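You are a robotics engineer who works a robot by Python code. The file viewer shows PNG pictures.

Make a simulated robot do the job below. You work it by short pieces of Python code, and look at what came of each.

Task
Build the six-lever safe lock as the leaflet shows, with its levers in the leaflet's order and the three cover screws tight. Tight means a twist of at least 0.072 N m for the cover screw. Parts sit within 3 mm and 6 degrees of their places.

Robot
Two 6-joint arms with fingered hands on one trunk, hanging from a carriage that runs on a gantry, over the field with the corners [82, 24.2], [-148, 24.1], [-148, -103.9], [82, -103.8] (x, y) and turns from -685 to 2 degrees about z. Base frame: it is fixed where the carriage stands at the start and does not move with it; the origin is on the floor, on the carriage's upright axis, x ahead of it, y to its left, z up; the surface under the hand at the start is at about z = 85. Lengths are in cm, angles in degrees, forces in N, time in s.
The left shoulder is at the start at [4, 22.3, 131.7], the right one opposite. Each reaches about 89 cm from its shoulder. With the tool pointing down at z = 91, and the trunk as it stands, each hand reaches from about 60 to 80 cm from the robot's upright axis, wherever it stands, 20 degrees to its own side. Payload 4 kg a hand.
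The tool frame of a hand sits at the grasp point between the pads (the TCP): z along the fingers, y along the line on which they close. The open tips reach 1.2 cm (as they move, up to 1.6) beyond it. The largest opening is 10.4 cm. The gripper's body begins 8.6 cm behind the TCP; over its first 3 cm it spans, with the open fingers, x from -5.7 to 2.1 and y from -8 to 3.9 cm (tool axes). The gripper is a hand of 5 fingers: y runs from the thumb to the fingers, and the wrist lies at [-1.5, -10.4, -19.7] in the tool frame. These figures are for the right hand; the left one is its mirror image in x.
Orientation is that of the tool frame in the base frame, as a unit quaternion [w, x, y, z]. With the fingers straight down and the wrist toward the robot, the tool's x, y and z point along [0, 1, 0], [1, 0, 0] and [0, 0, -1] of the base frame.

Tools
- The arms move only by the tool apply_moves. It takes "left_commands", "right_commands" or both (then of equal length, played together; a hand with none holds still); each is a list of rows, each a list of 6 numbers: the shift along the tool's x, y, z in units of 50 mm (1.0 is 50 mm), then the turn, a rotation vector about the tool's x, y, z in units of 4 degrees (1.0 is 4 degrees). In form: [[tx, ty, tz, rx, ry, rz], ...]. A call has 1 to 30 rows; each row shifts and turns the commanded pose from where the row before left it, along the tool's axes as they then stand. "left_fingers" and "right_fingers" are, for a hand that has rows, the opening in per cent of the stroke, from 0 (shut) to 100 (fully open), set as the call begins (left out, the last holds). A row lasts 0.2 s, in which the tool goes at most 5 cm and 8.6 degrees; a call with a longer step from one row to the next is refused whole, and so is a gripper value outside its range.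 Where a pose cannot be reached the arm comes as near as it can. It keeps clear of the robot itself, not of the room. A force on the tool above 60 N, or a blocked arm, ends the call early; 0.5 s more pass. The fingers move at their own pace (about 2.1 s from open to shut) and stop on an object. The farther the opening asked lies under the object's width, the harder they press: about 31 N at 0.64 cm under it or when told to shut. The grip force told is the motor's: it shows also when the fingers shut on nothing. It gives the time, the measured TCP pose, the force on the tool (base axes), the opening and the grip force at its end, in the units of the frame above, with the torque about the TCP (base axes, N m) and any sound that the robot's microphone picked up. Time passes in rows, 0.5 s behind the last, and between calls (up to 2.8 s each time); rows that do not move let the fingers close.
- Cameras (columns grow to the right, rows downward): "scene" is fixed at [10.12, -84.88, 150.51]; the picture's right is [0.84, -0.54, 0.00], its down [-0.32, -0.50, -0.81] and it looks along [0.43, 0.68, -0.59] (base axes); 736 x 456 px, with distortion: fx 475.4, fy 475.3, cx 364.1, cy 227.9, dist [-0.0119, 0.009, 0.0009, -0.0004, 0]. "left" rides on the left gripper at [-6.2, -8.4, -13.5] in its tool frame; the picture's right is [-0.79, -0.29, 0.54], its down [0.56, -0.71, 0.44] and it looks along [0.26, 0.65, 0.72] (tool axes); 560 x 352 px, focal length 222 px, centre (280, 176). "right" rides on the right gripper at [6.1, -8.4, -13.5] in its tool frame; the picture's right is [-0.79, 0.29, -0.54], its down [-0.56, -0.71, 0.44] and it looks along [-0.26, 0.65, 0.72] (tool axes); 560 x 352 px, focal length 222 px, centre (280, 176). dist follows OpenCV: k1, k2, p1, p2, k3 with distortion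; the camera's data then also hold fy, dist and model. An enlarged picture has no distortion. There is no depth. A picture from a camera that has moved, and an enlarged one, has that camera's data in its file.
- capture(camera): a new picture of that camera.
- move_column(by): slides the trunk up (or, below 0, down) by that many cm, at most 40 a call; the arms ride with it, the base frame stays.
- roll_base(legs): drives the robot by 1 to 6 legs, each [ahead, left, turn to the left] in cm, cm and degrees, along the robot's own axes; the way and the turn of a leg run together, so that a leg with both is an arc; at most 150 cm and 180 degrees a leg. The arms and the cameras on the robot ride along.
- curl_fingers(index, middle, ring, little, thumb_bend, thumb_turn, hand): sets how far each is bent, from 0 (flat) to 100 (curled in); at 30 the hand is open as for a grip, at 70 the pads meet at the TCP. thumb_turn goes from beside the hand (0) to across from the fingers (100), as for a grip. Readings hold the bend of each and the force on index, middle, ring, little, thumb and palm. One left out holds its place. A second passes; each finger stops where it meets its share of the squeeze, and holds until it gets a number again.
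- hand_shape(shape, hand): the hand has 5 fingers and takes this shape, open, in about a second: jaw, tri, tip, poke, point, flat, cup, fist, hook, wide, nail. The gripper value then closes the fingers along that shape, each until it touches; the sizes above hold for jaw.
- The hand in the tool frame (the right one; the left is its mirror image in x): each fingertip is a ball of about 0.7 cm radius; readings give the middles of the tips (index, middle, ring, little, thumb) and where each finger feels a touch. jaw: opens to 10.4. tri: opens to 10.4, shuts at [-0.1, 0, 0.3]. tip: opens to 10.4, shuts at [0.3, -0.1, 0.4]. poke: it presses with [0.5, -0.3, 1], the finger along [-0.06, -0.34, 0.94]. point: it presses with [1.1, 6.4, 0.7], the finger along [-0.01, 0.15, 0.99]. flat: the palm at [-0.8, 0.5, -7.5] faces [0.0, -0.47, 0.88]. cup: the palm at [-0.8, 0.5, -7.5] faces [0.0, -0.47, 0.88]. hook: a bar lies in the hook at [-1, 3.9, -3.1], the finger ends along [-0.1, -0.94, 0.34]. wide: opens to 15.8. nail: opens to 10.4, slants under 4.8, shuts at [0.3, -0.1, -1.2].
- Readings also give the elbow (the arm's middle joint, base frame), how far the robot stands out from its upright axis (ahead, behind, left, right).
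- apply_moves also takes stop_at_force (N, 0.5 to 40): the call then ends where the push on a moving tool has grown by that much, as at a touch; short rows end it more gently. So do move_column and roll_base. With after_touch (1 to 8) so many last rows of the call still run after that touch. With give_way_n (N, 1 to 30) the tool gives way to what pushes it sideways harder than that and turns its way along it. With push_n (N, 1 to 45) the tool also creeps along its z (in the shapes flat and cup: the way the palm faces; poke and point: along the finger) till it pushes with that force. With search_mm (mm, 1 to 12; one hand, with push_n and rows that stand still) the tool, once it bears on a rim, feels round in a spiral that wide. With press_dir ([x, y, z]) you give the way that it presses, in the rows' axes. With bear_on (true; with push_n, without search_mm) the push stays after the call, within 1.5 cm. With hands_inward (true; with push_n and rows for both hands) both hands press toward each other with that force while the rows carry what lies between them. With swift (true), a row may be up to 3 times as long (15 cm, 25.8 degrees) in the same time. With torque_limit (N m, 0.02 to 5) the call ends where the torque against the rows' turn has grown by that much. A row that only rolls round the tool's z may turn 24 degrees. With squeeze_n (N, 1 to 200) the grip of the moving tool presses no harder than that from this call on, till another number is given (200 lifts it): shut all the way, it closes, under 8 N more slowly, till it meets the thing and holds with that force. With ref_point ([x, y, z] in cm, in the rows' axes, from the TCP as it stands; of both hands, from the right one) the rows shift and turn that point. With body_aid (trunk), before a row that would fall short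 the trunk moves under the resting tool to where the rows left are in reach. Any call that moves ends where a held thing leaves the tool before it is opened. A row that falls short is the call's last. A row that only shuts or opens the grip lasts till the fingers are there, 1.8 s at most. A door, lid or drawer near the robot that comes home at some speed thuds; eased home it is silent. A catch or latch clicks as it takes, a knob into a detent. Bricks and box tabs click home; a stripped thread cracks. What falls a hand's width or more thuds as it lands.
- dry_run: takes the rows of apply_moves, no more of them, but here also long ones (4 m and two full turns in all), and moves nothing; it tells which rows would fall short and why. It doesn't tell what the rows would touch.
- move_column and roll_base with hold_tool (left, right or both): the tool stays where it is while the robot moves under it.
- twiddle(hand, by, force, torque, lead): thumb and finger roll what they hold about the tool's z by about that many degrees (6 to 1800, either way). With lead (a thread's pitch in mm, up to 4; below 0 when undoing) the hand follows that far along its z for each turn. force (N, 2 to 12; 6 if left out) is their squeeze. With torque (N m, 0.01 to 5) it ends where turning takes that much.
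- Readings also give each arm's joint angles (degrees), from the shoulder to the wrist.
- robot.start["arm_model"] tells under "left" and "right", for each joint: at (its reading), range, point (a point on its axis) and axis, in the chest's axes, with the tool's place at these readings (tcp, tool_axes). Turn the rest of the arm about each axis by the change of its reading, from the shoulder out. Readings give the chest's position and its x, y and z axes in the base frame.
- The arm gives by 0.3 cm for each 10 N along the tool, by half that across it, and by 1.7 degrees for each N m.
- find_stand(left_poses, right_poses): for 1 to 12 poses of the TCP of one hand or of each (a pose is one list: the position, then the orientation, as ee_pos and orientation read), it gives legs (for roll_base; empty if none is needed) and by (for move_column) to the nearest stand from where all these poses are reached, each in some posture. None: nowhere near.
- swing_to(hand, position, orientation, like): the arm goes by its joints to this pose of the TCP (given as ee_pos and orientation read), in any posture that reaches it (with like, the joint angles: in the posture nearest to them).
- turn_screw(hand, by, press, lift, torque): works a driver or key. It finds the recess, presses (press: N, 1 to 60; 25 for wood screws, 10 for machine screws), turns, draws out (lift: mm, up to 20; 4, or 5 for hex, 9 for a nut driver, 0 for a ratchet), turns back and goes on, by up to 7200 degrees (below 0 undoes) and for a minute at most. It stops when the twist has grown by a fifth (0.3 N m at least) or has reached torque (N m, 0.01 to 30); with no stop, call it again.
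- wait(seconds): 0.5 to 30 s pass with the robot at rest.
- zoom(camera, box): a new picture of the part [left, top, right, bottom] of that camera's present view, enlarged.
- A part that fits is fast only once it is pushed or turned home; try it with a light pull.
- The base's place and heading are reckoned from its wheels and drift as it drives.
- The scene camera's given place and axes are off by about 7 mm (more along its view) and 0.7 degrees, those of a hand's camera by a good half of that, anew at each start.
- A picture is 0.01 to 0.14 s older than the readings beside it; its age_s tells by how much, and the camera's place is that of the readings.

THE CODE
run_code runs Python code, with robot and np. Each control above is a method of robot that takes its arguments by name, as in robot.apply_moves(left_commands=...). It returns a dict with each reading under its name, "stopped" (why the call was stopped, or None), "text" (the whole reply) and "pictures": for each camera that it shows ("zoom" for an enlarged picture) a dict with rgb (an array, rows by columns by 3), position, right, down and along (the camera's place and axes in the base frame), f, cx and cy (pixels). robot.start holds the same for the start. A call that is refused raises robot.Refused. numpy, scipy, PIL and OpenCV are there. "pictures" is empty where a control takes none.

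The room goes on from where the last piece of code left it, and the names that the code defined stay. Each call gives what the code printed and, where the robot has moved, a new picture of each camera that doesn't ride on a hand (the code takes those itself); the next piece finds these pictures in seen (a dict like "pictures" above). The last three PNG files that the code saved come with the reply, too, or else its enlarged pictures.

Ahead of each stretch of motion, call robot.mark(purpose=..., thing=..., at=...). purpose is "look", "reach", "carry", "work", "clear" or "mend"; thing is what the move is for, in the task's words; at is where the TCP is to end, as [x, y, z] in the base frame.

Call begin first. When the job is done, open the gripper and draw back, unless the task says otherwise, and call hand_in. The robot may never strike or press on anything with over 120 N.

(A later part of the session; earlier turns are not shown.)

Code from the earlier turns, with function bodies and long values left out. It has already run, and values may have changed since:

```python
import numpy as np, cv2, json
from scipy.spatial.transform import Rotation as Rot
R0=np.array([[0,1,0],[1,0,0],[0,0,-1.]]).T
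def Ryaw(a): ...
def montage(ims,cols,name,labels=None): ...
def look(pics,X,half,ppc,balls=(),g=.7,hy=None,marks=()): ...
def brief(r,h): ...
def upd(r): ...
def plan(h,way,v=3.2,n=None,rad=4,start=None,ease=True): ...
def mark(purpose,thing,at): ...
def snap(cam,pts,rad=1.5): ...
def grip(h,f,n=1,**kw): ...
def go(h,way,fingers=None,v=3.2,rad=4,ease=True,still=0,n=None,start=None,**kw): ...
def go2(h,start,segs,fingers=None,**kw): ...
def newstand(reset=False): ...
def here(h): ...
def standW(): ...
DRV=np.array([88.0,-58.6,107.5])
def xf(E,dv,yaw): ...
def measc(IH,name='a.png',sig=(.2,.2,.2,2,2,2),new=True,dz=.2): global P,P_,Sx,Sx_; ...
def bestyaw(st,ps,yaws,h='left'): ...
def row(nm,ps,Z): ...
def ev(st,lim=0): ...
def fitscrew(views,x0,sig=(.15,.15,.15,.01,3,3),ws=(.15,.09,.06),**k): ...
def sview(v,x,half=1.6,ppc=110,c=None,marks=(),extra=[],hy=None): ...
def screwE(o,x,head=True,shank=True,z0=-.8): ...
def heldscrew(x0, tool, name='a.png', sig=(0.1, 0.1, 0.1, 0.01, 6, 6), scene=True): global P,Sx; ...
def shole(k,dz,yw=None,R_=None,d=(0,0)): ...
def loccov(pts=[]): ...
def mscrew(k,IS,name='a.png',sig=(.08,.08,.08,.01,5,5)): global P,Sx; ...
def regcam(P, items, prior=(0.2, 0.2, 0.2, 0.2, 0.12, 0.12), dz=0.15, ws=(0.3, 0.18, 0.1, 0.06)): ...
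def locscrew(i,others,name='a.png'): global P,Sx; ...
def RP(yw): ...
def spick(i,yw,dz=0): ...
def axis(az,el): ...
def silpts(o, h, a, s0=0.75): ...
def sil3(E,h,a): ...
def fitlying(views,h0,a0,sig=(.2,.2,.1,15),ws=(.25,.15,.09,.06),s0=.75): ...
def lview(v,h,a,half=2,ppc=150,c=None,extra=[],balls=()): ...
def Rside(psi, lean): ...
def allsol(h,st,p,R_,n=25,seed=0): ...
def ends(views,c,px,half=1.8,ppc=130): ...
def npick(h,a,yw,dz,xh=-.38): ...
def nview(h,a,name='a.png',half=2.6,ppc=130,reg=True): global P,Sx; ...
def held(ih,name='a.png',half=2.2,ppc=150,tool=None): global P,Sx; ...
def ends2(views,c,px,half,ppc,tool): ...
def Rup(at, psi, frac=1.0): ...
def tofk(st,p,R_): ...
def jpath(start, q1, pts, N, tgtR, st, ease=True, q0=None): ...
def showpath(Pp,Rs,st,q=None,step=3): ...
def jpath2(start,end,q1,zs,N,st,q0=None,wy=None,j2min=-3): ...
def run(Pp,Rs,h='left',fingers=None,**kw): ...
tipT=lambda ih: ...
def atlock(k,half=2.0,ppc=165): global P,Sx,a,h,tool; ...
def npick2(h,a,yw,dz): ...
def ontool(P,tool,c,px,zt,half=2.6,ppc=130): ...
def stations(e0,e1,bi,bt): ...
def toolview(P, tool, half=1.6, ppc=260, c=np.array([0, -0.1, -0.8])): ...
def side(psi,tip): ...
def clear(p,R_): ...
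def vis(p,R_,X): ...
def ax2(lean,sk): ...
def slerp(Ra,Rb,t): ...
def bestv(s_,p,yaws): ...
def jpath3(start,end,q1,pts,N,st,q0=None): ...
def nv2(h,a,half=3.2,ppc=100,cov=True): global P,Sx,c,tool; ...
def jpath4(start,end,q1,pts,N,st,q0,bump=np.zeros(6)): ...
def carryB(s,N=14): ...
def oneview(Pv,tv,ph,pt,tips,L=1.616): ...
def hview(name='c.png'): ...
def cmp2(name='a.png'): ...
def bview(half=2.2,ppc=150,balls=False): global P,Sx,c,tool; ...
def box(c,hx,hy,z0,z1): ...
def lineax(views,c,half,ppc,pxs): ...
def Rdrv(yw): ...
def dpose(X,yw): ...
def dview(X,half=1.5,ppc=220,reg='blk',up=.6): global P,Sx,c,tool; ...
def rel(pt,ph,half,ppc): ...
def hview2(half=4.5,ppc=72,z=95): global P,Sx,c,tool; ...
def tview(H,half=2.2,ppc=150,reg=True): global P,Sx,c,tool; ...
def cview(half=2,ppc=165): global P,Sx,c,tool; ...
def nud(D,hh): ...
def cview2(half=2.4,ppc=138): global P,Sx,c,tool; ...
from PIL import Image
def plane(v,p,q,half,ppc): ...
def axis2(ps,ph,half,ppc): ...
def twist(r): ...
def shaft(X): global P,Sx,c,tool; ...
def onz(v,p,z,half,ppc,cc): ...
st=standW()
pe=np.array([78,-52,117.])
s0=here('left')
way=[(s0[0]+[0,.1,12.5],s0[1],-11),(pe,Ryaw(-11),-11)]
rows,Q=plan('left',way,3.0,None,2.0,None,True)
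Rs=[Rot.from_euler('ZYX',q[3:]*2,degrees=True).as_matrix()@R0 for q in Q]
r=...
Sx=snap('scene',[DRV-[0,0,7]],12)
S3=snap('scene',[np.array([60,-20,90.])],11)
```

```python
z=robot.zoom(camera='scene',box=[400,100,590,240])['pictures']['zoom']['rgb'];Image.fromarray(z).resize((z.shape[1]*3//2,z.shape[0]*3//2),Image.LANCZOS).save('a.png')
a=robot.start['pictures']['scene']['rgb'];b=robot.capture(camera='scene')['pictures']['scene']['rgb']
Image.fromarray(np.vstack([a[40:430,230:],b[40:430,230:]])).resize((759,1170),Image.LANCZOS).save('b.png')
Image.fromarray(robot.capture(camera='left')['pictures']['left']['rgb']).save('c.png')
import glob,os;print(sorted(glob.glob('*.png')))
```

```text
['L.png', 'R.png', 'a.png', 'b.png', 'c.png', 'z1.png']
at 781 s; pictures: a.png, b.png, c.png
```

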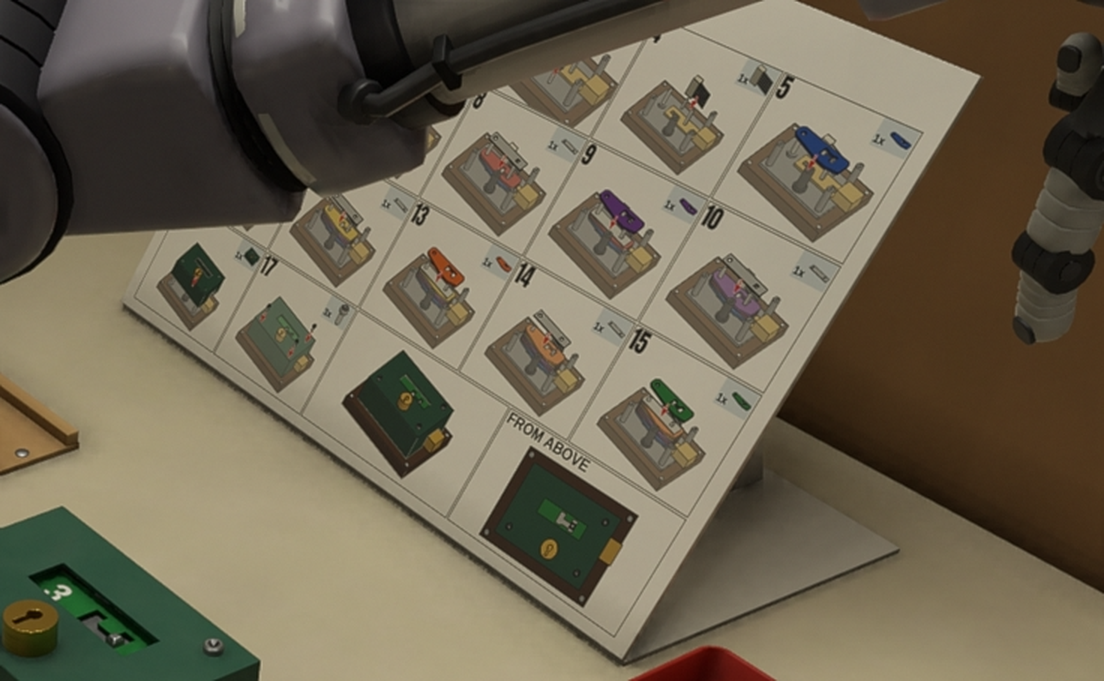

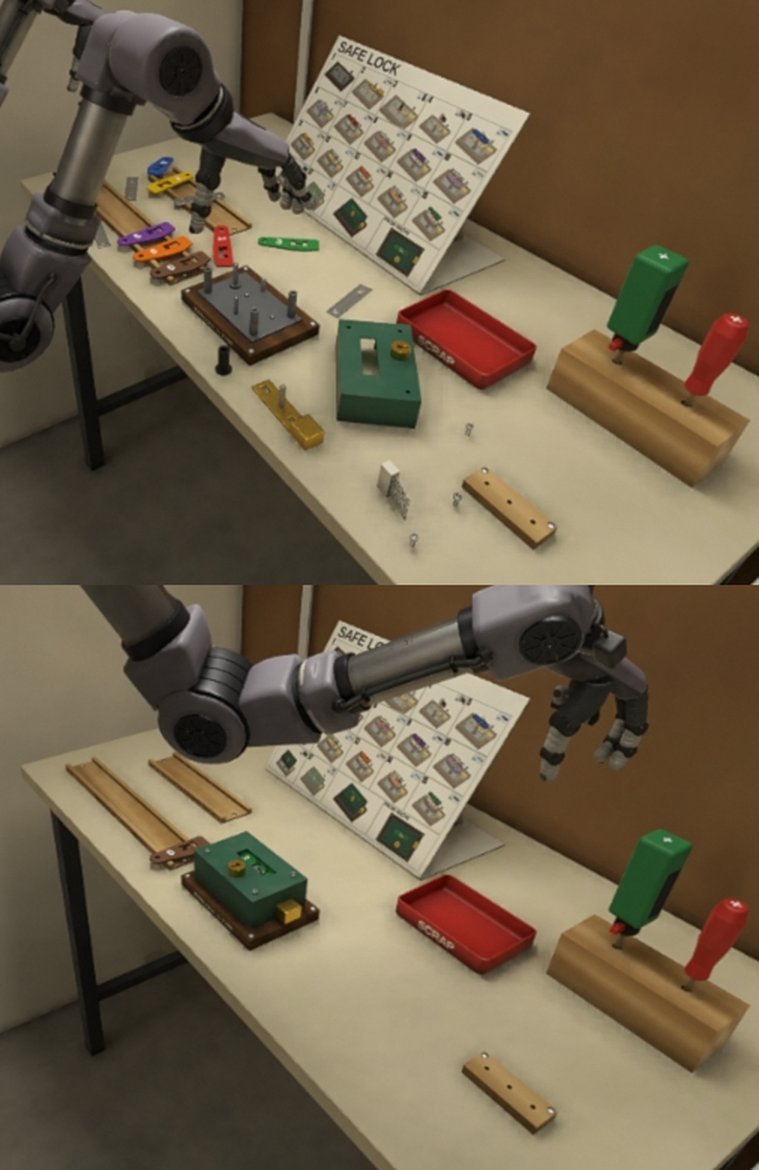

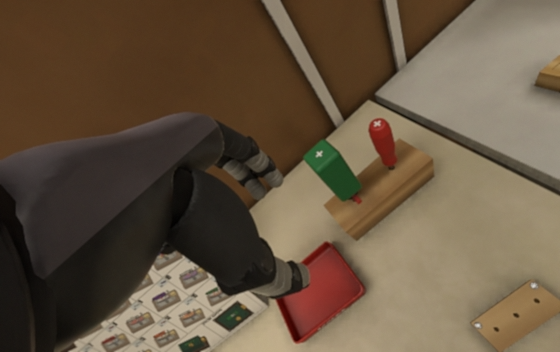

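Request:
hand_in()

```text
Handed in.
```

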